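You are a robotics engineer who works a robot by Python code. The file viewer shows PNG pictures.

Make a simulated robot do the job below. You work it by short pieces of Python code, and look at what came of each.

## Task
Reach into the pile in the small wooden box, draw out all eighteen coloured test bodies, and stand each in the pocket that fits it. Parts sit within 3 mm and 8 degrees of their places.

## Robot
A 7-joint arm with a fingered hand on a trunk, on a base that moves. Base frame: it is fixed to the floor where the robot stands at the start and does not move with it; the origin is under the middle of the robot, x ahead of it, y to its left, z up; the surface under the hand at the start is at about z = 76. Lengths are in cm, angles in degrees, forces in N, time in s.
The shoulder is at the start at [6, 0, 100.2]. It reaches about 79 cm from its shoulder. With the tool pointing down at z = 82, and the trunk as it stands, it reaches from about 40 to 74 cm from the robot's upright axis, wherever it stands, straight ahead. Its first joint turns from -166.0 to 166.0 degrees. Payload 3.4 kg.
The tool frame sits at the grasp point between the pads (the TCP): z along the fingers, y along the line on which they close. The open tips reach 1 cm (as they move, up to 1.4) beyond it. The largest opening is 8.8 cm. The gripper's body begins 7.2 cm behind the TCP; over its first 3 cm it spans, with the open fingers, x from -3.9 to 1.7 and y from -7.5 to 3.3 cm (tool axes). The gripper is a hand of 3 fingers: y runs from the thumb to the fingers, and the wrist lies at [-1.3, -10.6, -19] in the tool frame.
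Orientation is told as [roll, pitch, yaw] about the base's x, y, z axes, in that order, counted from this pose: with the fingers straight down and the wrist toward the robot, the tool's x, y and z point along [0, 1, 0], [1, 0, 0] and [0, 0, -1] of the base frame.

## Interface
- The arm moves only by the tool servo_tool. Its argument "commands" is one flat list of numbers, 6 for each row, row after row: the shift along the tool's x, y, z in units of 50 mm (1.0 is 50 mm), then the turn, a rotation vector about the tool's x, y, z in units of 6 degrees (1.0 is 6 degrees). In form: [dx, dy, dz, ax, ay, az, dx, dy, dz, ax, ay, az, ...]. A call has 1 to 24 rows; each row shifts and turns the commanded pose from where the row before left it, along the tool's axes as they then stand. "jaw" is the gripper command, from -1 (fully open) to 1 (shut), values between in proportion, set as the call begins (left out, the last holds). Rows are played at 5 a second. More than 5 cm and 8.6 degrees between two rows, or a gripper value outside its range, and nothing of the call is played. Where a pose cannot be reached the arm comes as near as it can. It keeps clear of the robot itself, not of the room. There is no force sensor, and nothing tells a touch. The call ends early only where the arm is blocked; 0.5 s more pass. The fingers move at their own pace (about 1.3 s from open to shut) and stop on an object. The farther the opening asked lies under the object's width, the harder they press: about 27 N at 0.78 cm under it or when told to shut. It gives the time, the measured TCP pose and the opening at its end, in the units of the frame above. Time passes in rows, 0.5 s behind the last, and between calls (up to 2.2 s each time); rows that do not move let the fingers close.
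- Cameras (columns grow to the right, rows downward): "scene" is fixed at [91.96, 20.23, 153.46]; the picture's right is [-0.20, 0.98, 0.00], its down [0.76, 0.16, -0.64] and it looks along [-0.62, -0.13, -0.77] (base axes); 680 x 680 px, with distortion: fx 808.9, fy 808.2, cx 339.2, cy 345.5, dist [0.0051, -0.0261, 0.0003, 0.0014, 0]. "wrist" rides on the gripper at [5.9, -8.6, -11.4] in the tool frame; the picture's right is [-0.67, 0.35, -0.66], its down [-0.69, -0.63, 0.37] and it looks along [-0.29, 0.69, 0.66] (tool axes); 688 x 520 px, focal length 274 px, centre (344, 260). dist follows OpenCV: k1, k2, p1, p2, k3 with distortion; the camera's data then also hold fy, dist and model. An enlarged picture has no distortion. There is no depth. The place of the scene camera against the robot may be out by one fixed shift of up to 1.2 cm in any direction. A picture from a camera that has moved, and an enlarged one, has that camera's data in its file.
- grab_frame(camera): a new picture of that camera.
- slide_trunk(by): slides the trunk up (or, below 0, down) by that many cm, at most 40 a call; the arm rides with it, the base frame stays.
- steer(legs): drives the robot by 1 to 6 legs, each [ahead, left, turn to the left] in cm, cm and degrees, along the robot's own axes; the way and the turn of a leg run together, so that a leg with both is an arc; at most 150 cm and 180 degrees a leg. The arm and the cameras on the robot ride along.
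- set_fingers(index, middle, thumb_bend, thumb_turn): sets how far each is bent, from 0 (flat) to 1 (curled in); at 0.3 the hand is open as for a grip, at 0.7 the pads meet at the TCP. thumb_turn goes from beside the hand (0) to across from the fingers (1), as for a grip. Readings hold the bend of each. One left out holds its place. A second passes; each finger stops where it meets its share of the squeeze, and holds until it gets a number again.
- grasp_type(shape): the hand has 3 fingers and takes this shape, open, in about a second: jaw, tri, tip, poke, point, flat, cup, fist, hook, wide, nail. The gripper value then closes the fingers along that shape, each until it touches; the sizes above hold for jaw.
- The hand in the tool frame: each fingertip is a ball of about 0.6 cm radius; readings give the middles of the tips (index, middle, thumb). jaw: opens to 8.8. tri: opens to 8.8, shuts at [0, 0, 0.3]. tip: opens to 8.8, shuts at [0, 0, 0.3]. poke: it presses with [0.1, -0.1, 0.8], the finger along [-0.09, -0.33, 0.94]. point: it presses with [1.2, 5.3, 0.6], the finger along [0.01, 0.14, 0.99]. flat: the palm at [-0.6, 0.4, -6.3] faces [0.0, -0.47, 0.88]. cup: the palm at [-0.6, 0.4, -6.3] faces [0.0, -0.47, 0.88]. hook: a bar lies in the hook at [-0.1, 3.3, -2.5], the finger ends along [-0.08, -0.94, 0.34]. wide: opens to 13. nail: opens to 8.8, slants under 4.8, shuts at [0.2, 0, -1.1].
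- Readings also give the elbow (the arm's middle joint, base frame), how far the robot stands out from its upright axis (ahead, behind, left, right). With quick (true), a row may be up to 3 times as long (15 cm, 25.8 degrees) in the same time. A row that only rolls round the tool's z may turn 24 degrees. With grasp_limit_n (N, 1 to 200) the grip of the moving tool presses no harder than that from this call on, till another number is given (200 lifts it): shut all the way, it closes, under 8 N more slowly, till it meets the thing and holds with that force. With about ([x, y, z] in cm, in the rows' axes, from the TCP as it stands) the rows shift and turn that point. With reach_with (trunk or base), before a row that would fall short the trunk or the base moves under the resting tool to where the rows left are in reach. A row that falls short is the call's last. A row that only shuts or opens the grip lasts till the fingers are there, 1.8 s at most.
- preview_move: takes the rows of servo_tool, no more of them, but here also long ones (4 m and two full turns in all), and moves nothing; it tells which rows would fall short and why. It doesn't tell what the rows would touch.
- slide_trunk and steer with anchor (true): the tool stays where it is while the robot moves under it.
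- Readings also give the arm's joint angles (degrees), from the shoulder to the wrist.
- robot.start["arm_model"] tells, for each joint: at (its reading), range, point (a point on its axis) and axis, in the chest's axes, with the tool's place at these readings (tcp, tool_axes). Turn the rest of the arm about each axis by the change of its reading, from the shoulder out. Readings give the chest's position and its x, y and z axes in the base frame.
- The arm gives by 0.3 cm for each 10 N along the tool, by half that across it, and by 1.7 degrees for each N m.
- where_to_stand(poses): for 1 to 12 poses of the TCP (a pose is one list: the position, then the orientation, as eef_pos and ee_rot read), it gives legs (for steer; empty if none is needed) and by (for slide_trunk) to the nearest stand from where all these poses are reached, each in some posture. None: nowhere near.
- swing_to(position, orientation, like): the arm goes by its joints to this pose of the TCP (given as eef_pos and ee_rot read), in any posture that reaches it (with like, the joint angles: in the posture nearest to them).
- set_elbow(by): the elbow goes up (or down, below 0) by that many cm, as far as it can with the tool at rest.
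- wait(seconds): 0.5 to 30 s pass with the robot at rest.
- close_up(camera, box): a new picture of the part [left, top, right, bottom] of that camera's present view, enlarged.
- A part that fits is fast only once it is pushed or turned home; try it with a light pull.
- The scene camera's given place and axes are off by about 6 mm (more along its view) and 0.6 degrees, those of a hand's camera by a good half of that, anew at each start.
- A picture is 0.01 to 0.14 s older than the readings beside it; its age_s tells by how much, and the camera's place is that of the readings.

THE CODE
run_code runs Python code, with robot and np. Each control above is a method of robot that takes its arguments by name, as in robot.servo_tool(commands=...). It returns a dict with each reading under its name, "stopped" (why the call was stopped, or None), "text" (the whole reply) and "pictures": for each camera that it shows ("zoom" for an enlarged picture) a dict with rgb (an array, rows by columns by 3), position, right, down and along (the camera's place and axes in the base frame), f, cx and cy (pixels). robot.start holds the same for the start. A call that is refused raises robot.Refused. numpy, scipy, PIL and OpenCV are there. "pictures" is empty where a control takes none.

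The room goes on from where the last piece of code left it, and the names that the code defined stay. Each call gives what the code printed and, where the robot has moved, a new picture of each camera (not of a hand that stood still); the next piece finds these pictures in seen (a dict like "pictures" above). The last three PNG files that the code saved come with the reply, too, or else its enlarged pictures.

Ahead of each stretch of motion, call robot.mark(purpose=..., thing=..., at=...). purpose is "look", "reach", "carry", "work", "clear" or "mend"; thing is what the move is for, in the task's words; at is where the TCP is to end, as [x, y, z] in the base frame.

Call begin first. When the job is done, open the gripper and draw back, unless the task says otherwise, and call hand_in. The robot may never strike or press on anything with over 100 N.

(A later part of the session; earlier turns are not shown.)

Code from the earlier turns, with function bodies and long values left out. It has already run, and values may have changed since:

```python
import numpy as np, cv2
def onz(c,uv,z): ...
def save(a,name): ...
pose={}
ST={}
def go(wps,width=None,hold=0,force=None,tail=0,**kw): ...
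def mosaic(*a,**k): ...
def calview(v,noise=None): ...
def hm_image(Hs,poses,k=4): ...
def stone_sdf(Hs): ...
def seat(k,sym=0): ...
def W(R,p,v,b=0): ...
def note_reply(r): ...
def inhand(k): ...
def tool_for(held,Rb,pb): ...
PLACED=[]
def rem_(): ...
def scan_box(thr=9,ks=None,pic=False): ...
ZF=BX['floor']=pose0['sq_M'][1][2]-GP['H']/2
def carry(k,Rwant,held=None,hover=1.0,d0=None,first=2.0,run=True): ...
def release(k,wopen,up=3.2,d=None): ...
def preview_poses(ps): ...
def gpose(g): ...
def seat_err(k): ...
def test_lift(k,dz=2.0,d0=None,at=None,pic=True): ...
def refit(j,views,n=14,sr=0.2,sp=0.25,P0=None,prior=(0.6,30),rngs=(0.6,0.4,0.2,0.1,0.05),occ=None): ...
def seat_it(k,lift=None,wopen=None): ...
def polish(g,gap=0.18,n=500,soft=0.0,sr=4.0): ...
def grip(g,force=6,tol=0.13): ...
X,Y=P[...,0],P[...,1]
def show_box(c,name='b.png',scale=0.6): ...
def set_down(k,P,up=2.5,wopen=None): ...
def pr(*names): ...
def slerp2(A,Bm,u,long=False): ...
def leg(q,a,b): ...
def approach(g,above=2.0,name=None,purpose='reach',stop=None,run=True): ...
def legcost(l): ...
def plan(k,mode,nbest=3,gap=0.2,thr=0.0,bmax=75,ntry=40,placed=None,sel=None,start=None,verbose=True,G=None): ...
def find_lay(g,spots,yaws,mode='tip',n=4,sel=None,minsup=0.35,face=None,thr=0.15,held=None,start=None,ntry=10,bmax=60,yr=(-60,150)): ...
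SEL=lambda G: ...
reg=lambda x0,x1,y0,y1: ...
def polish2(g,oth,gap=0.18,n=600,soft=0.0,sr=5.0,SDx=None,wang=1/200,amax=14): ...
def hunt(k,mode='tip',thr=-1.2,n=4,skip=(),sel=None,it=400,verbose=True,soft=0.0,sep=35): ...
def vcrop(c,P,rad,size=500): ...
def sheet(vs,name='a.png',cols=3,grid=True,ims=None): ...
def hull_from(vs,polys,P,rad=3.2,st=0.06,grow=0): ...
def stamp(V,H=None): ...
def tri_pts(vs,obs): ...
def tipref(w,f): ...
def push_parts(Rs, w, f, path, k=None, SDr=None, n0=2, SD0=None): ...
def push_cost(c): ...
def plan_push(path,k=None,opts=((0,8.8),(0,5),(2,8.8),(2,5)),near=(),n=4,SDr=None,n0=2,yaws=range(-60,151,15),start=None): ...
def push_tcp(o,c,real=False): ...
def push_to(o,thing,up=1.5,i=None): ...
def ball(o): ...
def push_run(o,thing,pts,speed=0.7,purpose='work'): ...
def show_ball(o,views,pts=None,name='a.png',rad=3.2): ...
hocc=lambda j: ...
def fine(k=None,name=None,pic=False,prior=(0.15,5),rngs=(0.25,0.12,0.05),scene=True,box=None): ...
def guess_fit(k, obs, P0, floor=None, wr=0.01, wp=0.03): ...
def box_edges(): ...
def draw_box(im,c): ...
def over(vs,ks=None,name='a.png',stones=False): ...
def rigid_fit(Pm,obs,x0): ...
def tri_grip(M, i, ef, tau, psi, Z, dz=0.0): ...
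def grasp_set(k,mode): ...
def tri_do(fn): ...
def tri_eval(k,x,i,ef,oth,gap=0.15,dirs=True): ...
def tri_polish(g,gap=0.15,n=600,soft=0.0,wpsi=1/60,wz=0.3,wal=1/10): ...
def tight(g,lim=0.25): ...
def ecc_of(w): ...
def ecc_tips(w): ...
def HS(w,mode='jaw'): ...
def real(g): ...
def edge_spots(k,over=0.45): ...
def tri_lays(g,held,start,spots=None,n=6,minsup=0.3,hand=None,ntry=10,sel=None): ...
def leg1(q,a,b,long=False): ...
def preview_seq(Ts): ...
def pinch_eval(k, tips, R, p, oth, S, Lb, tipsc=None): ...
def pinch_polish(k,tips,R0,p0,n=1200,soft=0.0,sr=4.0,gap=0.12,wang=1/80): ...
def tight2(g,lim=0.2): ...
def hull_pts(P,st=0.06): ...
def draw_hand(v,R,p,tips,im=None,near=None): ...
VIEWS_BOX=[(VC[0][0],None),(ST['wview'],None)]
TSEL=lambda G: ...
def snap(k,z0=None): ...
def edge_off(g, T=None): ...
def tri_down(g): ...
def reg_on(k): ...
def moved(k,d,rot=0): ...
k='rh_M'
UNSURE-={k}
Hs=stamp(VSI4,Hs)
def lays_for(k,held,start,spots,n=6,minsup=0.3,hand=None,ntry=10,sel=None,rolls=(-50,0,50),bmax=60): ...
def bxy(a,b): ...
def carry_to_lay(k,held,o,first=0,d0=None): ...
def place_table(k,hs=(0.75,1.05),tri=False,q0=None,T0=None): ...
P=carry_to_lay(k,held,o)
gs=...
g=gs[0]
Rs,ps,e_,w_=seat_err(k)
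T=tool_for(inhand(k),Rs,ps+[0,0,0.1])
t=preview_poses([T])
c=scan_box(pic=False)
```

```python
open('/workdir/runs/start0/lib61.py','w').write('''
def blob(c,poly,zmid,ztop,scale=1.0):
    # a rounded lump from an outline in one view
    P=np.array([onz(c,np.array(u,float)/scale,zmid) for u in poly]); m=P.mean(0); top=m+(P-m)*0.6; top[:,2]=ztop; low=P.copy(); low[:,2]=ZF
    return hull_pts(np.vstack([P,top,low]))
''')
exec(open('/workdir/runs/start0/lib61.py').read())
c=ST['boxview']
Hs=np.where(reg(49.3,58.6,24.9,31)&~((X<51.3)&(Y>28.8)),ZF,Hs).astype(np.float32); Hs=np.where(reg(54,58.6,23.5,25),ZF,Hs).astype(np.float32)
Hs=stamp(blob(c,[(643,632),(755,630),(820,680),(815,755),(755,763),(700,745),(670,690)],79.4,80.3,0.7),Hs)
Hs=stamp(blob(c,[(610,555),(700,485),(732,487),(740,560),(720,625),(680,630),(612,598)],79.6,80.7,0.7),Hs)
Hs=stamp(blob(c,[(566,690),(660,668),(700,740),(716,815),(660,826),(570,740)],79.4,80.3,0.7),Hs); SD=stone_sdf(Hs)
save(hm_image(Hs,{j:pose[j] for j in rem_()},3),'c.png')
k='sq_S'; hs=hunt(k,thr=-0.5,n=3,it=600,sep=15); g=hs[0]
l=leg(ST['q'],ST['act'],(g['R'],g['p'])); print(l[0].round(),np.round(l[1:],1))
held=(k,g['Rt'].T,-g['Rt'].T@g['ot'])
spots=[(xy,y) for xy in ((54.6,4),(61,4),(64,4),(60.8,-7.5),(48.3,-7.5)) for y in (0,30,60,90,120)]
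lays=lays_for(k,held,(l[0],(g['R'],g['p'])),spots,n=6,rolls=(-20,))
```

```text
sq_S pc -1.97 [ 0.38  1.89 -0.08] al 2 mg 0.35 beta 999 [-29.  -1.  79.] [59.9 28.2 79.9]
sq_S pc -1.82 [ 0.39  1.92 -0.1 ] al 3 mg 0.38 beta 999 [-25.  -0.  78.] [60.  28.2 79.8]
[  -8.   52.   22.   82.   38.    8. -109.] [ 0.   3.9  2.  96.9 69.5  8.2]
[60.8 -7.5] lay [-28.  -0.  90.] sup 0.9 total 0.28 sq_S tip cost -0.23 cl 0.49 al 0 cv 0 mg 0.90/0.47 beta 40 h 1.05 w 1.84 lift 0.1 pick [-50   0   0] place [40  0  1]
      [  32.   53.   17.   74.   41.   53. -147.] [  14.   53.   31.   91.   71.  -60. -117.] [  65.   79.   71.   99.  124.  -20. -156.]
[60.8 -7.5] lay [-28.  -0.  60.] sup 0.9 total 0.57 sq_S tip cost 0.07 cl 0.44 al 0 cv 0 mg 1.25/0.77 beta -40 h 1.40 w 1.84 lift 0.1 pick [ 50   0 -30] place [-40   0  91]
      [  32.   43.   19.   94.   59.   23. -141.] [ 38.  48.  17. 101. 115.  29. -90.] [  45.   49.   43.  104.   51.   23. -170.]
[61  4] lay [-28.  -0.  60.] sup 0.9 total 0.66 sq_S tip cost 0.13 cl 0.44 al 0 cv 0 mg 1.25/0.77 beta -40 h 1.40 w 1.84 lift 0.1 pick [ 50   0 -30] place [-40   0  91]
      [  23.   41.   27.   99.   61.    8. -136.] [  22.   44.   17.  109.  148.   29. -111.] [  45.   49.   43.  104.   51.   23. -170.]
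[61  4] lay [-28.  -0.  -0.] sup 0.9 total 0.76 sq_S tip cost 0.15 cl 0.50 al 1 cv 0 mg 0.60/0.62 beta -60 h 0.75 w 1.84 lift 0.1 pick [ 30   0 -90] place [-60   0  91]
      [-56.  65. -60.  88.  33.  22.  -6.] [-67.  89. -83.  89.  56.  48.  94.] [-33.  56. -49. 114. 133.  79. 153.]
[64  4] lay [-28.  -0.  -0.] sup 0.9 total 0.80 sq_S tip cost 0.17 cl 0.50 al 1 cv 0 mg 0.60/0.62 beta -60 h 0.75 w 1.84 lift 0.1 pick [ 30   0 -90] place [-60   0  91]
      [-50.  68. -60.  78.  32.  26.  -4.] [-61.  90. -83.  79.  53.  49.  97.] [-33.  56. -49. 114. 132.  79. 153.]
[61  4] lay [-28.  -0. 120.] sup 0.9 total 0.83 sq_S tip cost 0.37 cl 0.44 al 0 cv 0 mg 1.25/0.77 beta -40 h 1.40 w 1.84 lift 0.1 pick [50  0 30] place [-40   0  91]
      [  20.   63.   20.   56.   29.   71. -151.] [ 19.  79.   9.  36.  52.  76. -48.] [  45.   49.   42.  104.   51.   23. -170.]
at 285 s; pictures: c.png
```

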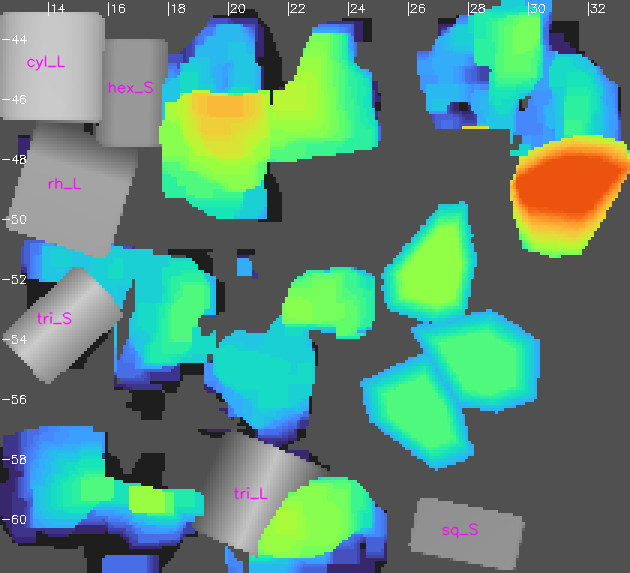

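```python
release('rh_M',2.6,up=3.2)
approach(g,above=2.4)
c=fine(k,pic=False); snap(k,ZF); VIEWS_BOX.append((c,None))
VV=[vcrop(c,[60,27,79.5],4,700),vcrop(c,[59,20,79.5],5,700)]
for v in VV: v['rgb']=np.clip(v['rgb']*1.3,0,255).astype(np.uint8)
over(VV,stones=True)
```

```text
rows 3 hand: fixed 0.91@0% bodies 2.50@0% stones 9.00@0% | ik 0.02 arm 4.0 q [51, 50, 45, 87, 4, 83, -169]
5 rows t 287.3  at [45.23 -2.01 84.37] [-29.6, -0.7, 148.2] w 2.41 | act-cmd [ 0.16  0.29 -0.15] [-0.14  0.13 -0.05] q [52, 52, 48, 87, 2, 82, -167] chest 100.39
path height 89.5 room 0.61
rows 12 hand: fixed 0.44@97% bodies 1.50@99% stones 1.36@99% | ik 0.02 arm 3.9 q [-6, 48, 24, 84, 29, 10, -99] | every row is in reach
12 rows t 291.0  at [60.11 27.94 82.16] [-29.2, -1.7, 78.8] w 3.71 | act-cmd [ 0.38  0.11 -0.27] [ 0.    0.07 -0.17] q [-4, 50, 27, 83, 16, 9, -89] chest 100.43
cam {'n': 94, 'inl': 1.0, 'rot': array([ 0.12,  0.02, -0.21]), 'sh': array([-0.08, -0.05, -0.01])}
sq_S moved [ 0.04 -0.03 -0.06] [-1.5 -0.3 -0.6] {'inl': [0.88, 0.0], 'med': 0.0051}
snap [0.   0.   0.01] 1.8
at 291 s; pictures: scene, wrist, a.png
```

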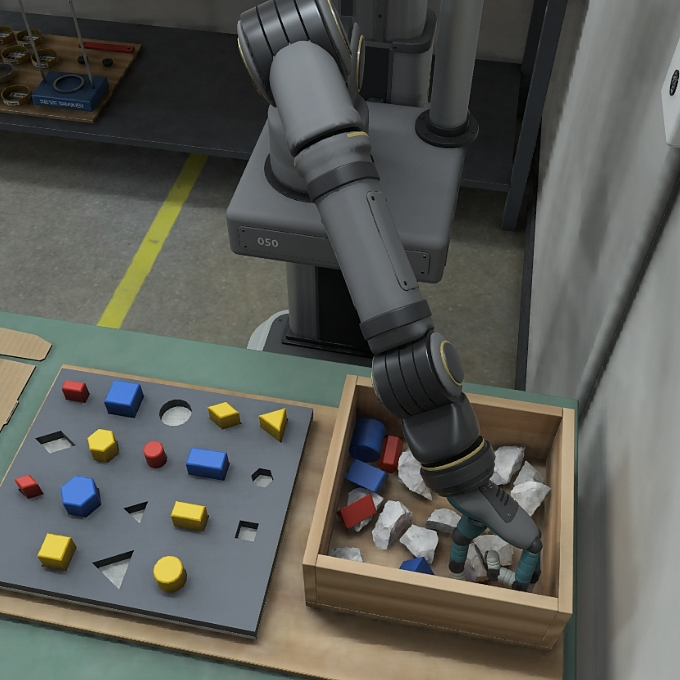

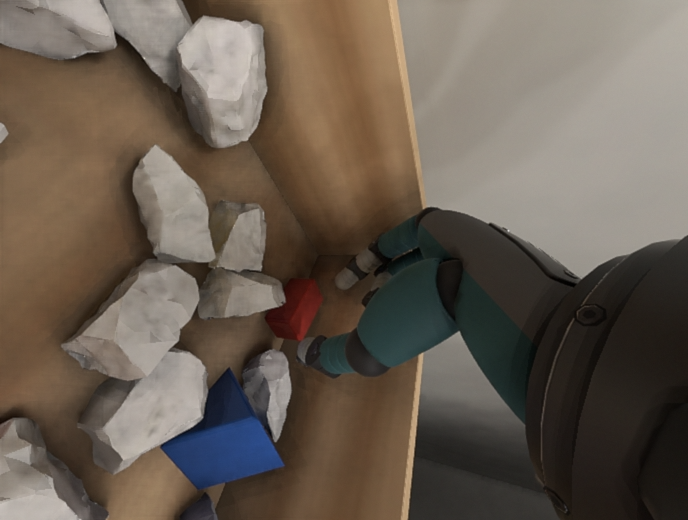

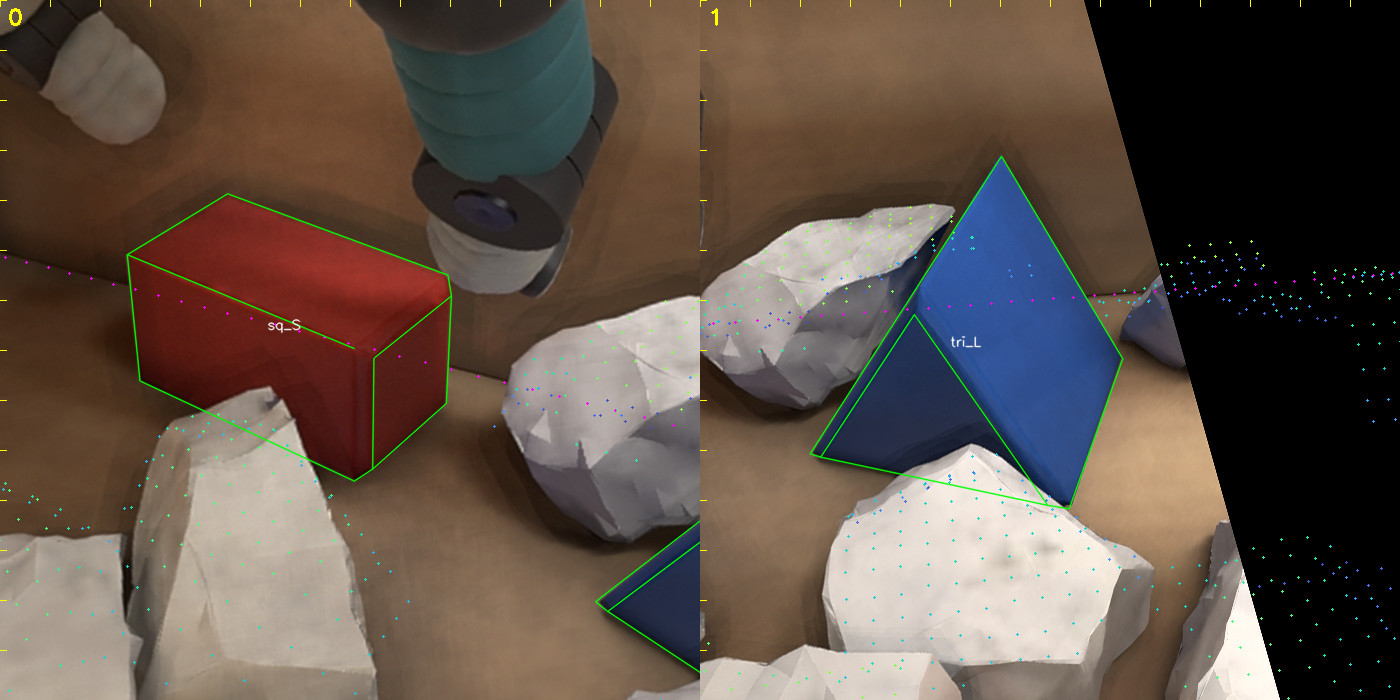

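```python
g=polish(g,gap=0.13,n=800); tight(g,0.15)
R,p=gpose(g); go([W(R,p+g['d1']*1.0,1.0,0.5),W(R,p,0.6)],width=g['wo']+0.1)
print(ST['r']['fingertips']); fine(k,prior=(0.1,4),scene=False); print('reached',(R.T@(ST['act'][1]-gpose(g)[1])).round(2))
r=go([],hold=1,width=0.0,force=7); print(r['fingertips'])
held=test_lift(k,2.2,d0=[-0.3,0.1,1],at=[61,-7.5,80.5])
```

```text
polished: room [ 0.37  1.97 -0.06] al 2 mg 0.37 w 3.58 open 3.85 ecc -0.01 turned 0 [-28.  -0.  78.]
   3 [ 0.  -3.1 -1.1  0.8] [58.82 25.25 80.8 ] st 0.11 fix 1.76 tri_L 1.99
   3 [ 0.  -2.9 -0.7  0.7] [59.06 25.38 80.41] st 0.01 fix 1.42 tri_L 2.02
   2 [ 0.  -2.7 -0.2  0.7] [59.31 25.51 80.01] st -0.02 fix 1.08 tri_L 2.07
   2 [ 0.  -2.5  0.2  0.6] [59.55 25.65 79.62] st 0.08 fix 0.74 tri_L 2.11
   3 [ 0.  -2.9  0.5  0.3] [59.63 25.28 79.33] st -0.06 fix 0.72 tri_L 1.97
4 rows t 292.3  at [59.8  28.28 79.74] [-28.1, 0.1, 78.6] w 3.72 | act-cmd [ 0.12  0.17 -0.35] [-0.11  0.21  0.07] q [-7, 53, 24, 80, 16, 10, -87] chest 100.43
[[-0.04, 2.43, 0.43], [-0.76, -0.26, -4.01], [-0.05, -2.67, 0.37]]
cam {'n': 85, 'inl': 0.98, 'rot': array([ 0.1 ,  0.05, -0.11]), 'sh': array([0.04, 0.12, 0.01])}
sq_S moved [-0.05  0.15  0.02] [0.4 1.  0.6] {'inl': [0.53], 'med': 0.0027}
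reached [0.16 0.07 0.03]
1 rows t 293.6  at [59.82 28.28 79.73] [-28.1, 0.1, 78.6] w 3.04 | act-cmd [ 0.14  0.18 -0.35] [-0.1   0.19  0.07] q [-7, 53, 24, 80, 16, 10, -87] chest 100.43
[[0.01, 2.01, 0.26], [-0.62, -0.35, -4.49], [-0.02, -2.31, 0.27]]
cam {'n': 85, 'inl': 0.95, 'rot': array([ 0.11,  0.  , -0.12]), 'sh': array([ 0.04,  0.1 , -0.02])}
sq_S moved [-0.04 -0.1   0.04] [1.  0.3 0. ] {'inl': [0.54, 0.0], 'med': 0.0037}
3 rows t 294.8  at [59.16 28.45 81.83] [-28.1, 0.1, 78.6] w 3.03 | act-cmd [ 0.11  0.13 -0.35] [-0.18  0.05  0.16] q [-8, 49, 24, 83, 16, 11, -86] chest 100.43
[[0.05, 2.12, 0.23], [-0.63, -0.23, -4.98], [-0.02, -2.31, 0.27]]
cam {'n': 109, 'inl': 0.95, 'rot': array([ 0.05,  0.02, -0.1 ]), 'sh': array([-0.22,  0.21,  0.06])}
sq_S moved [ 0.09  0.43 -0.12] [-0.3 -2.3 -0. ] {'inl': [0.62, 0.19], 'med': 0.0046}
slip [-0.15  0.28  0.27] [-0.1 -2.3 -0. ]
at 295 s; pictures: scene, wrist, a.png
```

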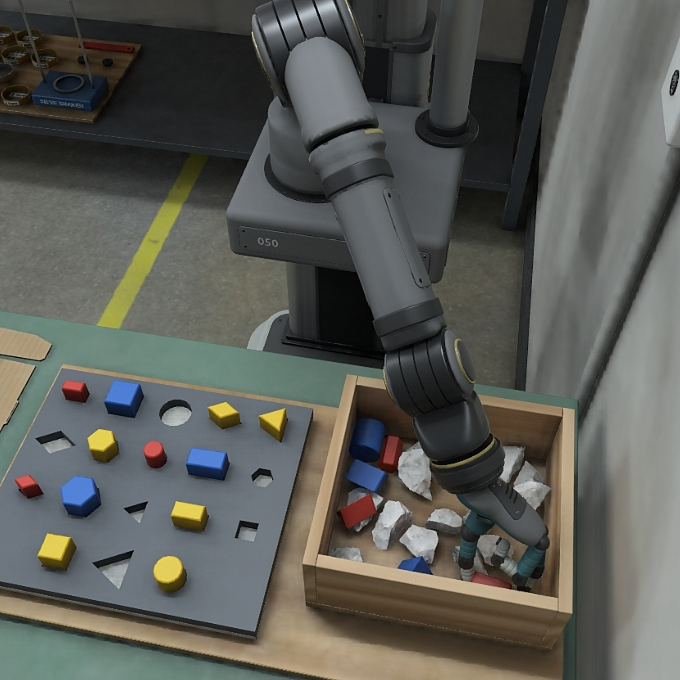

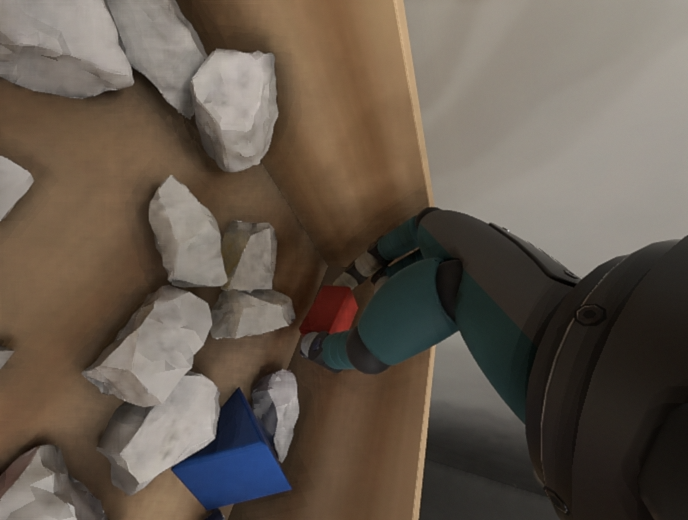

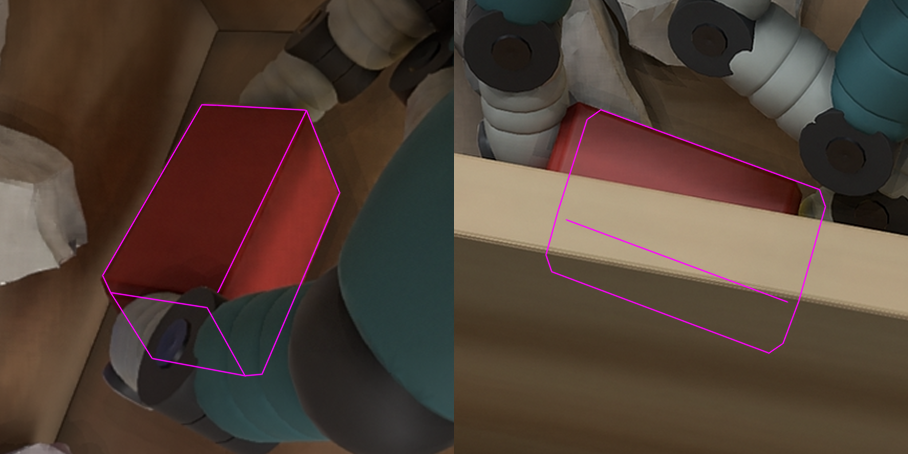

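```python
UNSURE|={'tri_L'}; VIEWS_BOX.append((calview(mosaic('wrist',[0,110,430,520],3.0)),None))
note_reply(ST['r']); R_,p_=ST['act']; pose[k]=(pose[k][0],pose[k][1]+[0.1,-0.5,0.1])
fine(k,prior=(0.2,5),rngs=(0.2,0.1,0.05),pic=True); held=inhand(k); print(held[2].round(2))
spots=[(xy,y) for xy in ((61,4),(60.8,-7.5),(62,-7.5),(64,4)) for y in (45,60,75,90,105)]
lays=lays_for(k,held,(ST['q'],ST['act']),spots,n=6,rolls=(-20,),ntry=16)
```

```text
cam {'n': 0, 'inl': None, 'rot': None, 'sh': None}
sq_S moved [-0.13  0.12  0.01] [-0.6  1.9  0.3] {'inl': [0.62, 0.26], 'med': 0.0037}
[-0.33 -0.11  0.7 ]
[61  4] lay [-29.   0. 104.] sup 0.9 total -0.03 sq_S tip cost -0.41 cl 0.44 al 1 cv 0 mg 1.25/0.62 beta -40 h 1.40 w 1.84 lift 0.1 pick [50  0 15] place [-40   0  91]
      [  34.   59.   39.   75.   17.   48. -138.] [ 31.  66.  25.  67.  49.  51. -52.] [  52.   56.   53.  104.   28.   17. -153.]
[64  4] lay [-29.   0. 104.] sup 0.9 total 0.04 sq_S tip cost -0.37 cl 0.48 al 1 cv 0 mg 1.25/0.62 beta -40 h 1.40 w 1.84 lift 0.1 pick [50  0 15] place [-40   0  91]
      [  28.   65.   37.   62.   16.   54. -135.] [ 27.  73.  25.  53.  44.  55. -44.] [  53.   57.   54.  104.   23.   17. -149.]
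[62.  -7.5] lay [-29.   0. 104.] sup 0.9 total 0.17 sq_S tip cost -0.40 cl 0.40 al 0 cv 0 mg 1.25/0.77 beta -40 h 1.40 w 1.84 lift 0.1 pick [50  0 15] place [-40   0  91]
      [  39.   67.   36.   56.   14.   65. -142.] [ 35.  82.  25.  34.  37.  71. -43.] [  54.   57.   55.  104.   20.   17. -147.]
[60.8 -7.5] lay [-29.   0. 104.] sup 0.9 total 0.19 sq_S tip cost -0.36 cl 0.44 al 1 cv 0 mg 1.25/0.62 beta -40 h 1.40 w 1.84 lift 0.1 pick [50  0 15] place [-40   0  91]
      [  42.   65.   37.   62.   14.   63. -144.] [ 37.  76.  23.  44.  40.  68. -46.] [  53.   56.   54.  104.   24.   17. -150.]
[64  4] lay [-29.   0.  89.] sup 0.9 total 0.21 sq_S tip cost -0.17 cl 0.42 al 0 cv 0 mg 1.25/0.77 beta -45 h 1.40 w 1.84 lift 0.1 pick [45  0  0] place [-45   0  91]
      [  30.   57.   36.   76.   21.   36. -128.] [ 31.  60.  26.  77.  57.  31. -53.] [  58.   61.   59.  107.   23.   12. -157.]
[61  4] lay [-29.   0.  89.] sup 0.9 total 0.24 sq_S tip cost -0.11 cl 0.45 al 0 cv 0 mg 1.25/0.47 beta -45 h 1.40 w 1.84 lift 0.1 pick [45  0  0] place [-45   0  91]
      [  35.   53.   39.   87.   23.   32. -132.] [ 35.  55.  29.  88.  63.  29. -61.] [  58.   61.   59.  108.   26.   12. -159.]
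at 295 s; pictures: a.png
```

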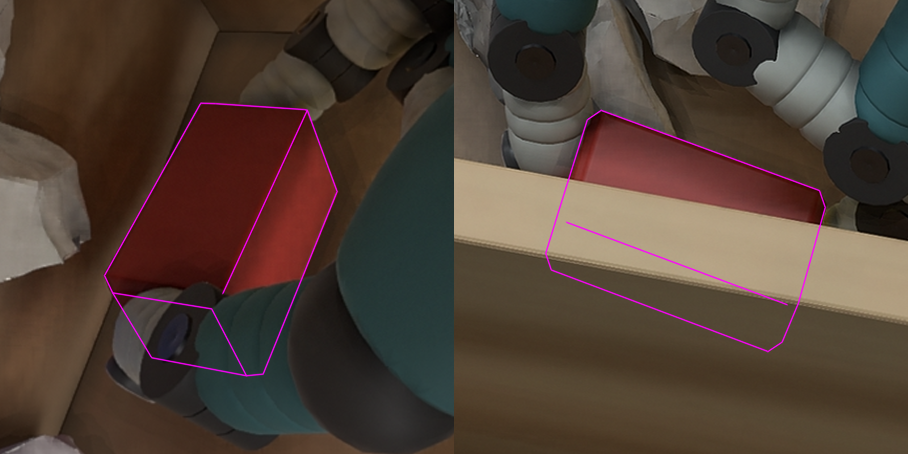

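```python
o=lays[0]; P=carry_to_lay(k,held,o)
assert np.linalg.norm((pose[k][1]-P[1])[:2])<0.5
set_down(k,P,up=2.2,wopen=4.3)
fine(k,pic=True); snap(k)
gs=plan(k,'tip',gap=0.25,thr=0.15,nbest=3,ntry=20,bmax=60,sel=lambda G:(G['al']<13)&(G['ml']>0.4)&(G['mg']>0.55))
```

```text
path height 89.5 room 0.63
rows 10 hand: fixed 0.21@0% bodies 1.88@98% stones 1.28@0% | body (after 4 cm): [0.76 3.08 6.86] | ik 0.02 arm 3.9 q [36, 59, 42, 76, 14, 49, -136] | every row is in reach
10 rows t 298.0  at [60.22  3.87 81.48] [-29.0, 0.3, 103.3] w 3.03 | act-cmd [-0.03  0.05 -0.22] [-0.3  0.2 -0.5] q [34, 57, 38, 76, 18, 48, -137] chest 100.28
[[0.05, 2.12, 0.23], [-0.63, -0.23, -4.98], [-0.02, -2.31, 0.27]]
cam {'n': 217, 'inl': 0.9, 'rot': array([-0.12, -0.02, -0.28]), 'sh': array([-0.14,  0.1 , -0.04])} body {'inl': [0.71, 0.91], 'med': 0.0045}
off [-0.27 -0.01  0.77] [ 0.2  0.6 -0.7]
2 rows t 298.9  at [60.57  3.94 80.75] [-29.8, 0.2, 104.3] w 3.03 | act-cmd [ 0.05  0.11 -0.15] [ 0.03  0.05 -0.18] q [34, 59, 38, 74, 18, 49, -139] chest 100.28
rows 2 hand: fixed 0.55@0% bodies 1.46@0% stones 5.03@0% | ik 0.01 arm 3.9 q [34, 56, 39, 75, 18, 50, -137]
4 rows t 301.0  at [60.73  3.98 82.9 ] [-29.8, 0.2, 104.3] w 4.24 | act-cmd [ 0.21  0.14 -0.2 ] [ 0.11  0.07 -0.21] q [34, 57, 39, 74, 18, 50, -137] chest 100.28
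cam {'n': 229, 'inl': 0.9, 'rot': array([-0.13, -0.11, -0.33]), 'sh': array([-0.18,  0.1 , -0.09])}
sq_S moved [ 0.1   0.12 -0.03] [ 0.5 -1.6  0.2] {'inl': [0.76, 0.79], 'med': 0.0046}
snap [0.   0.   0.03] 1.6
sq_S tip cost -0.45 cl 0.40 al 0 cv 0 mg 1.25/0.77 beta -40 h 1.40 w 1.84 lift 0.1 pick [50  0 15] place [-40   0  91]
      [ 30.  66.  24.  66.  49.  52. -51.] [  52.   55.   53.  103.   28.   18. -153.]
sq_S tip cost 0.45 cl 0.32 al 0 cv 0 mg 1.65/0.77 beta -35 h 1.80 w 1.84 lift 0.9 pick [55  0 15] place [-35   0   1]
      [ 31.  69.  25.  63.  50.  55. -50.] [-58.  57. -52.  96. -11.  18.  30.]
sq_S tip cost 0.78 cl 0.52 al 1 cv 0 mg 0.90/0.62 beta -55 h 1.05 w 1.84 lift 0.1 pick [35  0 15] place [-55   0  91]
      [ 27.  57.  21.  74.  46.  41. -54.] [  67.   73.   66.  112.   13.    3. -164.]
at 301 s; pictures: scene, wrist, a.png
```

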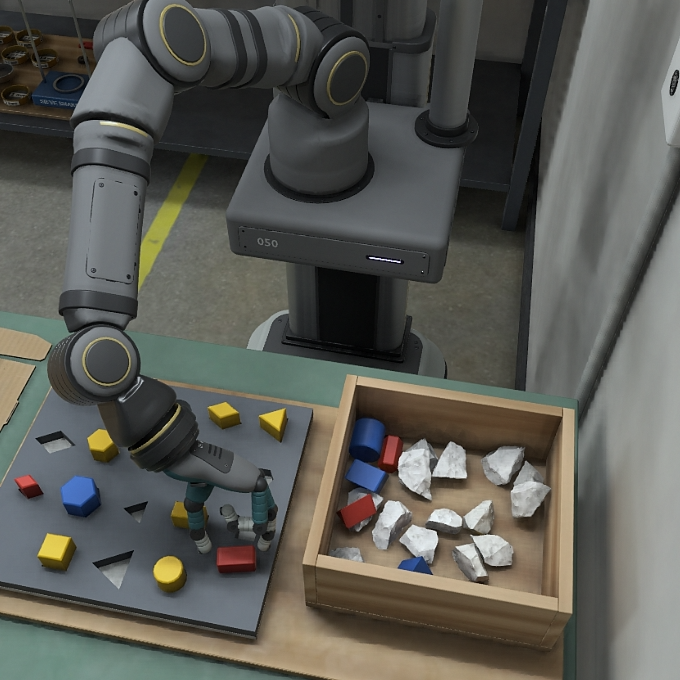

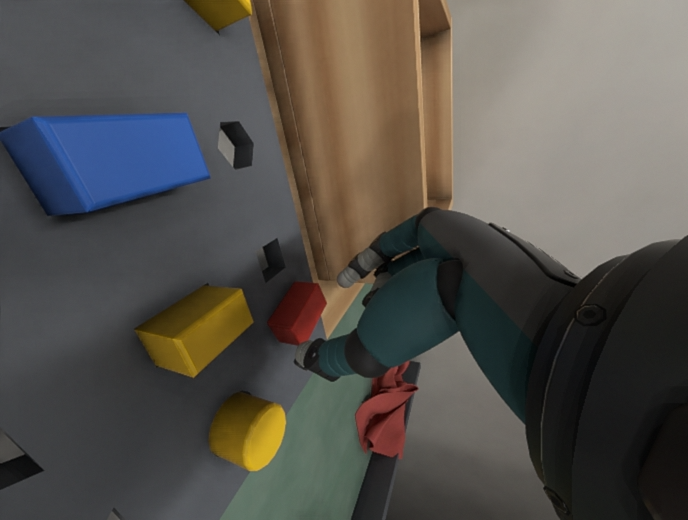

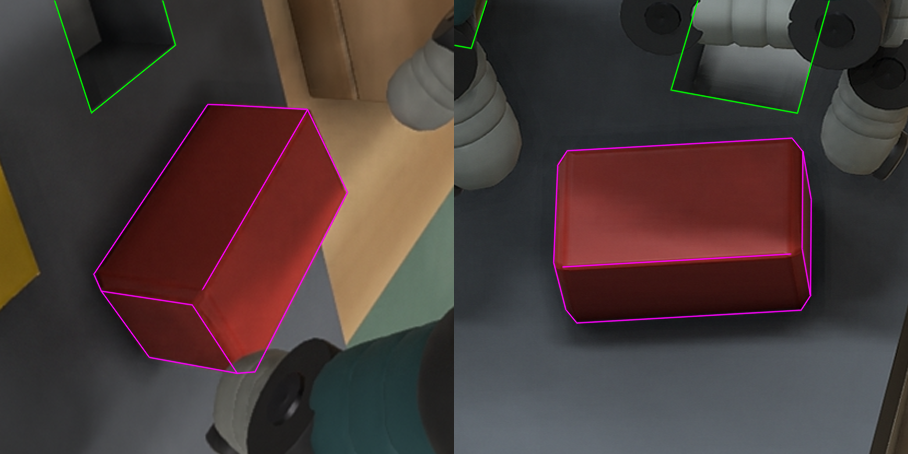

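```python
g=gs[0]; approach(g); fine(k); snap(k)
grip(g,force=7); fine(k,prior=(0.3,10))
held=carry(k,g['Rp'],first=1.5)
```

```text
low path 0.5 room 0.96
rows 17 hand: fixed 2.44@31% bodies 0.63@26% stones 6.45@0% | ik 0.02 arm 3.9 q [31, 64, 24, 66, 48, 53, -49] | every row is in reach
17 rows t 304.9  at [61.4   3.52 82.65] [50.1, 0.0, 15.5] w 2.56 | act-cmd [ 0.16  0.21 -0.14] [-0.03 -0.02 -0.19] q [32, 64, 27, 66, 46, 52, -48] chest 100.28
cam {'n': 80, 'inl': 1.0, 'rot': array([-0.17, -0.08,  0.11]), 'sh': array([-0.04,  0.02, -0.14])}
sq_S moved [-0.01  0.01 -0.  ] [-0.5  1.   0.3] {'inl': [0.41, 0.58], 'med': 0.0037}
snap [0. 0. 0.] 1.1
room [0.44 0.4  7.98]
3 rows t 305.9  at [61.14  3.6  80.59] [49.9, 0.0, 15.6] w 2.56 | act-cmd [ 0.01  0.27 -0.19] [-0.11 -0.18  0.14] q [32, 67, 27, 66, 46, 51, -50] chest 100.28
cam {'n': 75, 'inl': 1.0, 'rot': array([-0.14, -0.04, -0.04]), 'sh': array([ 0.08, -0.11, -0.07])}
sq_S moved [ 0.01  0.01 -0.01] [ 0. -0. -0.] {'inl': [0.66, 0.76], 'med': 0.0044}
reached (tool axes) [-0.01 -0.06 -0.05]
1 rows t 307.3  at [61.14  3.6  80.58] [49.9, 0.0, 15.6] w 1.72 | act-cmd [ 0.02  0.28 -0.2 ] [-0.13 -0.19  0.13] q [32, 67, 27, 66, 46, 51, -50] chest 100.28
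planned 1.84 [[-0.04, 1.34, 0.29], [-0.68, -0.3, -4.59], [-0.01, -1.33, 0.12]]
cam {'n': 79, 'inl': 1.0, 'rot': array([-0.14, -0.06, -0.03]), 'sh': array([ 0.07, -0.12, -0.1 ])}
sq_S moved [-0.04 -0.04  0.  ] [-0.1  0.1  0.5] {'inl': [0.58, 0.75], 'med': 0.0039}
low path 0.5 room 0.62
rows 17 hand: fixed 0.38@0% bodies 0.47@0% stones 6.98@98% | body (after 4 cm): [1.3  3.29 7.47] | ik 0.02 arm 3.9 q [55, 53, 56, 104, 22, 20, -144] | every row is in reach
17 rows t 311.4  at [57.27  4.09 82.81] [-39.6, -0.5, 90.7] w 1.71 | act-cmd [ 0.07  0.21 -0.21] [-0.03  0.11 -0.19] q [53, 52, 54, 104, 26, 20, -148] chest 100.28
[[-0.04, 1.34, 0.29], [-0.72, -0.26, -4.9], [-0.01, -1.33, 0.12]]
cam {'n': 196, 'inl': 0.94, 'rot': array([-0.1 ,  0.03, -0.14]), 'sh': array([-0.08,  0.06, -0.04])} body {'inl': [0.64, 0.8], 'med': 0.0058}
off seat [array([-0.12,  0.07,  2.43]), array([0.21, 0.64, 0.  ])]
at 311 s; pictures: scene, wrist, a.png
```

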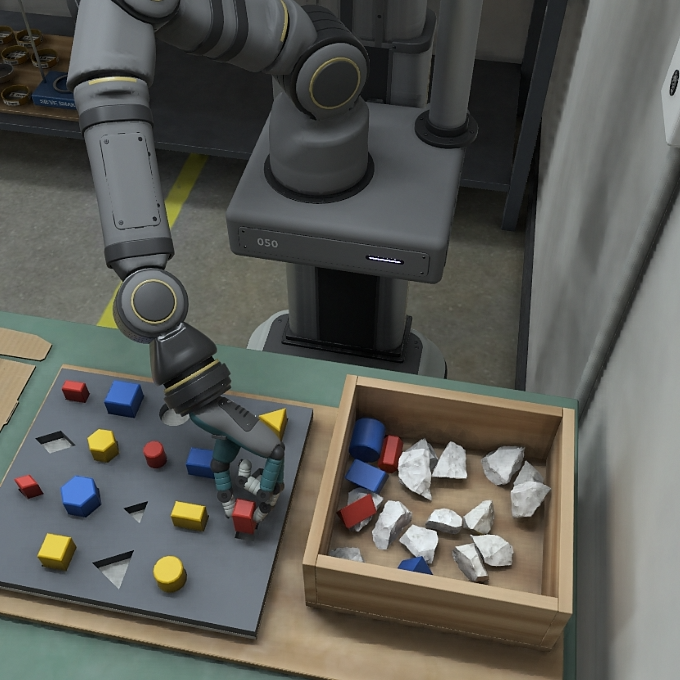

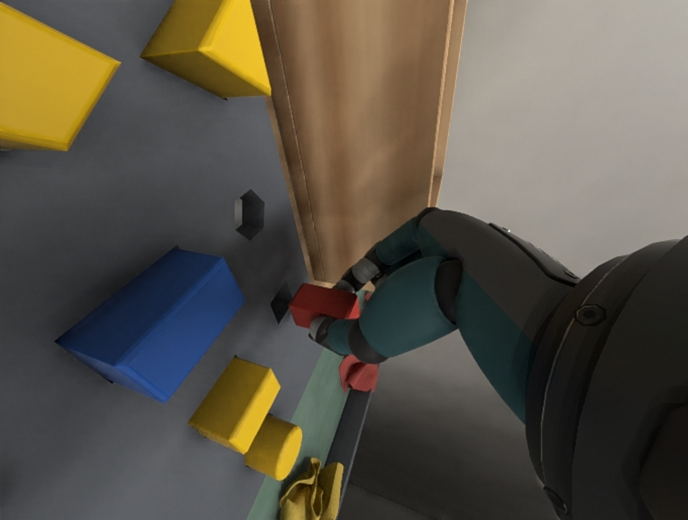

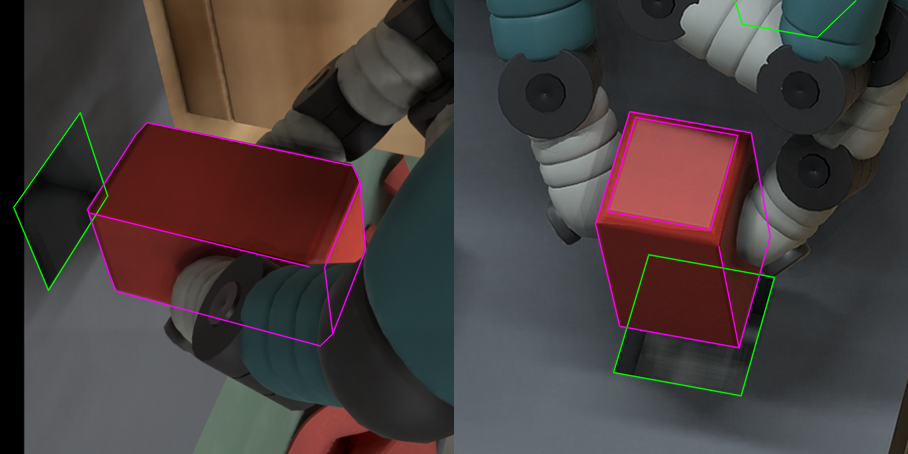

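```python
seat_it(k)
c=scan_box(pic=True)
refit('tri_L',[ST['boxview'],VIEWS_BOX[-1][0]],n=8,sr=0.04,sp=0.15,prior=(0.3,8),rngs=(0.3,0.15,0.08,0.05),floor=ZF)
```

```text
lift 0.1 room 0.40
error before [-0.12  0.07  2.43] [0.2 0.6 0. ]
4 rows t 312.7  at [57.48  3.97 80.54] [-40.3, -0.1, 90.8] w 1.59 | act-cmd [ 0.16  0.16 -0.15] [-0.28  0.12 -0.07] q [53, 56, 54, 103, 25, 18, -150] chest 100.28
cam {'n': 200, 'inl': 0.94, 'rot': array([ 0.04,  0.09, -0.18]), 'sh': array([-0.17,  0.1 , -0.04])} body {'inl': [0.32, 0.36], 'med': 0.007}
left [-0.02  0.03  0.1 ] [ 0.9  1.1 -1.6]
IN 13
moved: [('tri_L', 0.07)]
tri_L [59.35 20.96 79.46] moved [ 0.01 -0.16  0.08] 2 {'inl': [0.33, 0.66], 'med': 0.009} lowest 0.01
at 313 s; pictures: scene, wrist, b.png
```

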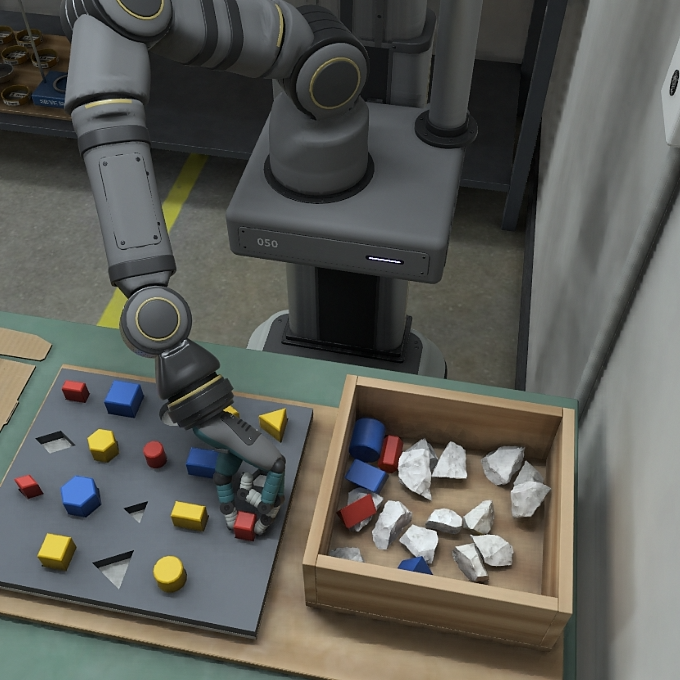

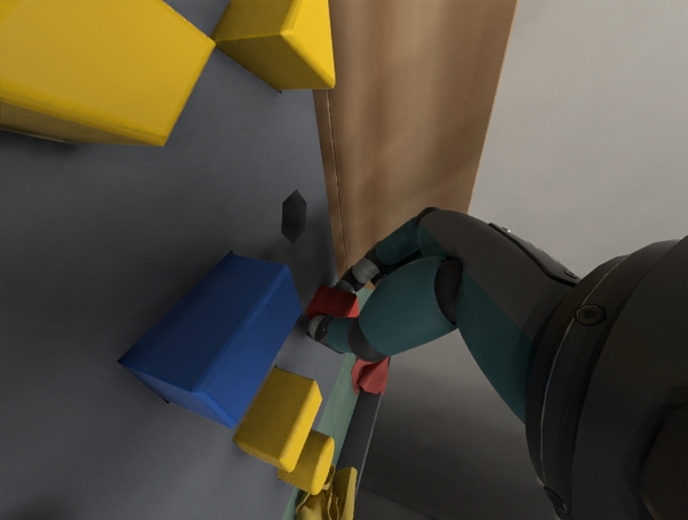

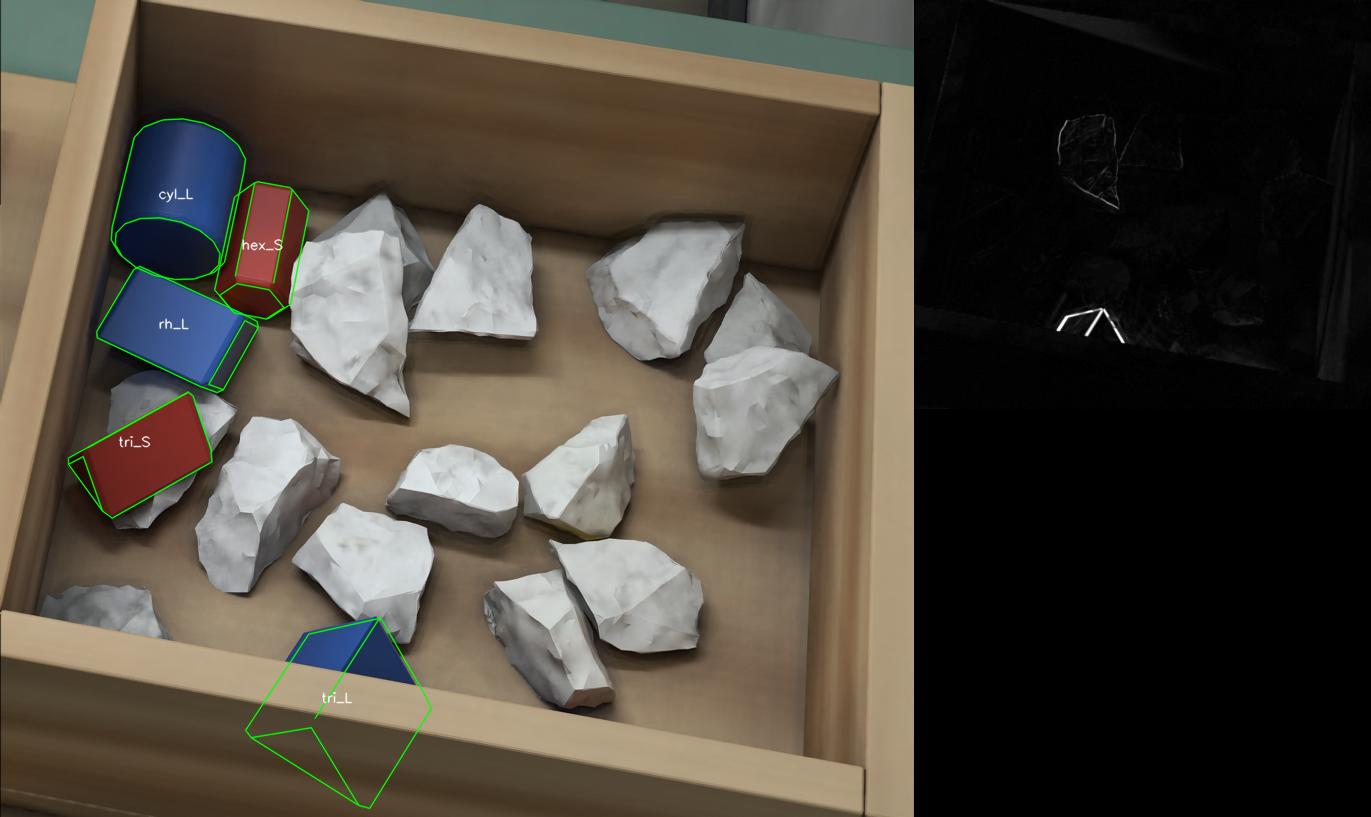

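```python
snap('tri_L',ZF); UNSURE-={'tri_L'}
left=rem_(); saved=dict(pose); P0_=list(PLACED)
for j in left:
    for full in ((False,True) if j in('tri_S','tri_L') else (False,)):
        try:
            if full:
                for i in left:
                    if i!=j: pose[i]=seat(i); PLACED.append(i)
            print('==',j,'full' if full else 'now'); place_table(j,hs=(0.6,1.05),tri=j.startswith('tri'))
        finally:
            pose.update(saved); PLACED[:]=P0_
```

```text
snap [ 0.    0.   -0.07] 1.5
== tri_S now
yaw -151  38:0.1/8 43:0.1/12 48:0.1/13 53:x
yaw -150  33:0.1/8
yaw -91  38:0.1/21 43:0.1/19 48:0.1/17 53:0.1/15 58:0.1/13 63:0.1/10 68:0.9/2
yaw -90  28:0.1/27 33:0.1/24
yaw -31  38:0.1/34 43:0.1/34 48:0.5/33 53:0.9/27 58:0.9/22
yaw -30  28:0.1/36 33:0.1/35
yaw -29  -38:0.1/47 -33:0.1/46 -28:0.1/45
yaw 29  38:0.1/44 43:0.1/39 48:0.1/32
yaw 30  28:0.1/52 33:0.1/49
yaw 31  -38:0.1/33 -33:0.1/35 -28:0.1/37
yaw 32  -58:0.9/26 -53:0.1/27 -48:0.1/29 -43:0.1/30
yaw 91  -38:0.1/30 -33:0.1/36 -28:0.1/41
yaw 92  -53:0.5/17 -48:0.1/21 -43:0.1/26
== tri_S full
yaw -151  38:0.1/8 43:0.1/12 48:0.1/13 53:x
yaw -150  33:0.1/8
yaw -91  38:0.1/21 43:0.1/19 48:0.1/17 53:0.1/15 58:0.1/13 63:0.1/10 68:0.9/2
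yaw -90  28:0.1/27 33:0.1/24
yaw -31  38:0.1/34 43:0.1/34 48:0.5/33 53:0.9/27 58:0.9/22
yaw -30  28:0.1/36 33:0.1/35
yaw -29  -38:0.1/47 -33:0.1/46 -28:0.1/45
yaw 29  38:0.1/44 43:0.1/39 48:0.1/32
yaw 30  28:0.1/52 33:0.1/49
yaw 31  -38:0.1/33 -33:0.1/35 -28:0.1/37
yaw 32  -58:0.9/26 -53:0.1/27 -48:0.1/29 -43:0.1/30
yaw 91  -38:0.1/30 -33:0.1/36 -28:0.1/41
yaw 92  -53:0.5/17 -48:0.1/21 -43:0.1/26
== rh_L now
yaw -147  30:0.1/9 40:0.1/2 50:0.1/2 60:0.1/2
yaw -31  -50:0.1/40 -40:0.1/38 -30:0.1/38 30:0.1/35 40:0.1/37 50:0.1/38 60:0.1/40 70:0.5/43
yaw 33  -60:0.5/16 -50:0.1/20 -40:0.1/25 -30:0.1/32 30:0.1/35
== tri_L now
yaw -90  28:0.5/37 33:0.5/34 38:0.5/31 43:0.5/29 48:0.5/27 53:0.5/25 58:0.5/23 63:0.9/14
yaw -30  28:0.1/49 33:0.1/49 38:0.1/49 43:0.1/49 48:0.1/44 53:0.1/37 58:0.5/31 63:0.9/26
yaw -29  -38:0.1/52 -33:0.1/52 -28:0.1/52
yaw 31  -53:0.1/42 -48:0.1/44 -43:0.1/46 -38:0.1/49 -33:0.1/51 -28:0.1/52
yaw 91  -53:0.5/22 -48:0.5/26 -43:0.1/31 -38:0.1/36 -33:0.1/41 -28:0.1/46
yaw 92  -63:0.9/14 -58:0.5/18
== tri_L full
yaw -90  28:0.5/37 33:0.5/34 38:0.5/31 43:0.5/29 48:0.5/27 53:0.5/25 58:0.5/23 63:0.9/14
yaw -30  28:0.1/49 33:0.1/49 38:0.1/49 43:0.1/49 48:0.1/44 53:0.1/37 58:0.5/31 63:0.9/26
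yaw -29  -38:0.1/52 -33:0.1/52 -28:0.1/52
yaw 31  -53:0.1/42 -48:0.1/44 -43:0.1/46 -38:0.1/49 -33:0.1/51 -28:0.1/52
yaw 91  -53:0.5/22 -48:0.5/26 -43:0.1/31 -38:0.1/36 -33:0.1/41 -28:0.1/46
== cyl_L now
yaw -179  30:0.1/4 40:0.1/2 50:0.1/2
yaw -172  30:0.1/5 40:0.1/2 50:0.1/2
yaw -164  30:0.1/5 40:0.1/3 50:0.1/2
yaw -157  30:0.1/6 40:0.1/4 50:0.1/2
yaw -149  30:0.1/7 40:0.1/5 50:0.1/3
yaw -142  30:0.1/7 40:0.1/6 50:0.1/4
yaw -134  30:0.1/5 40:0.1/7 50:0.1/6
yaw -127  -30:0.1/8 30:0.1/2 40:0.1/7 50:0.5/7
yaw -119  -30:0.5/12 30:0.1/2 40:0.1/8 50:0.5/8 60:0.9/7
yaw -112  -30:0.5/16 30:0.1/2 40:0.5/9 50:0.9/9 60:0.9/9
yaw -104  -40:0.9/9 -30:0.5/20 30:0.5/2 40:0.5/7 50:0.9/9 60:0.9/7
yaw -97  -40:0.9/14 -30:0.5/24 30:0.5/2 40:0.5/6 50:0.1/5 60:0.1/2 70:0.1/2
yaw -89  -50:0.9/9 -40:0.5/19 -30:0.5/29 30:0.1/5 40:0.5/5 50:x 60:x 70:x
yaw -82  -50:0.1/15 -40:0.5/24 -30:0.5/33 30:0.5/4 40:0.5/2 50:x 60:x 70:x
yaw -74  -50:0.9/20 -40:0.5/29 -30:0.5/38 30:0.1/4 40:x 50:x 60:x 70:x
yaw -67  -60:0.9/18 -50:0.9/25 -40:0.5/34 -30:0.1/37 30:x 40:x 50:x 60:x
yaw -59  -60:x -50:0.5/31 -40:0.1/39 -30:0.1/35 30:0.1/2 40:x 50:x
yaw -52  -50:0.1/36 -40:0.1/37 -30:0.1/33 30:0.1/2 40:x 50:x
yaw -44  -40:0.1/34 -30:0.1/31 30:0.1/2 40:0.1/2 50:x
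yaw -37  -40:0.9/31 -30:0.1/28 30:0.1/6 40:0.1/5 50:0.9/5
yaw -29  -40:0.1/28 -30:0.1/25 30:0.1/9 40:0.1/9 50:0.9/9
yaw -22  -40:0.1/24 -30:0.1/22 30:0.1/12 40:0.1/13 50:0.5/15
yaw -14  -60:0.1/24 -50:0.1/22 -40:0.1/20 -30:0.1/18 30:0.1/16 40:0.1/18 50:0.5/20 60:0.9/23
yaw -7  -60:0.1/19 -50:0.1/18 -40:0.1/16 -30:0.1/14 30:0.1/20 40:0.1/23 50:0.1/26 60:0.9/30
yaw 1  -70:0.1/15 -60:0.1/14 -50:0.1/13 -40:0.1/12 -30:0.1/12 30:0.1/25 40:0.1/29 50:0.1/33 60:0.5/37
yaw 8  -70:0.5/10 -60:0.1/9 -50:0.1/8 -40:0.1/8 -30:0.1/9 30:0.1/30 40:0.1/35 50:0.1/39 60:0.5/44
yaw 16  -70:0.9/5 -60:0.1/4 -50:0.1/4 -40:0.1/5 -30:0.1/4 30:0.1/35 40:0.1/41 50:0.1/45 60:0.5/48
yaw 23  -70:x -60:x -50:0.1/2 -40:0.1/3 -30:0.1/7 30:0.1/40 40:0.1/45 50:0.1/49 60:0.5/42
yaw 31  -70:x -60:x -50:x -40:0.1/2 -30:0.1/7 30:0.1/44 40:0.1/48 50:0.1/42 60:0.5/35
yaw 38  -60:x -50:x -40:0.1/2 -30:0.1/7 30:0.1/47 40:0.1/44 50:0.1/36 60:0.9/28
yaw 46  -60:x -50:x -40:0.1/3 -30:0.1/9 30:0.1/47 40:0.1/38 50:0.5/29 60:0.9/21
yaw 53  -60:x -50:x -40:0.1/4 -30:0.1/11 30:0.1/41 40:0.1/31 50:0.5/22 60:0.9/13
yaw 61  -50:0.9/2 -40:0.5/7 -30:0.1/14 30:0.1/35 40:0.1/25 50:0.5/15
yaw 68  -50:0.9/4 -40:0.9/7 -30:0.5/17 30:0.1/30 40:0.5/19
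yaw 76  -40:0.9/9 -30:0.9/21 30:0.1/24 40:0.5/13
yaw 83  -50:0.9/2 -40:0.9/10 -30:0.9/23 30:0.1/19
yaw 91  -70:0.9/2 -60:0.5/2 -50:0.1/3 -40:0.1/11 -30:0.5/22 30:0.5/14
yaw 98  -70:0.9/2 -60:0.9/2 -50:0.5/3 -40:0.1/11 -30:0.1/21 30:0.9/9
yaw 106  -60:0.9/2 -50:0.5/3 -40:0.1/10 -30:0.1/20
yaw 113  -60:0.9/2 -50:0.5/2 -40:0.1/10 -30:0.1/18
yaw 121  -60:0.9/2 -50:0.5/2 -40:0.1/9 -30:0.1/16
yaw 128  -60:0.9/2 -50:0.5/2 -40:0.1/7 -30:0.1/14
yaw 136  -60:0.9/2 -50:0.5/2 -40:0.1/5 -30:0.1/12
yaw 143  -60:0.5/2 -50:0.1/2 -40:0.1/3 -30:0.1/9
yaw 151  -60:0.5/2 -50:0.1/2 -40:0.1/2 -30:0.1/6
yaw 158  -60:0.1/2 -50:0.1/2 -40:0.1/2 -30:0.1/3
yaw 166  -50:x -40:0.1/2 -30:0.1/2 30:0.1/2
yaw 173  -30:0.1/2 30:0.1/3 40:0.1/2 50:x
== hex_S now
yaw -119  30:0.9/2
yaw -59  -40:0.5/21 -30:0.1/32 30:0.1/16 40:0.5/11 50:0.9/7
yaw 1  -30:0.9/31 30:0.1/28 40:0.1/30 50:0.1/32 60:0.9/34
yaw 61  -70:0.9/5 -60:0.1/7 -50:0.1/10 -40:0.1/15 -30:0.1/21 30:0.1/43 40:0.1/32 50:0.5/21
yaw 121  -50:0.5/13 -40:0.1/21 -30:0.1/30
at 313 s; pictures: none, as the robot has not moved
```

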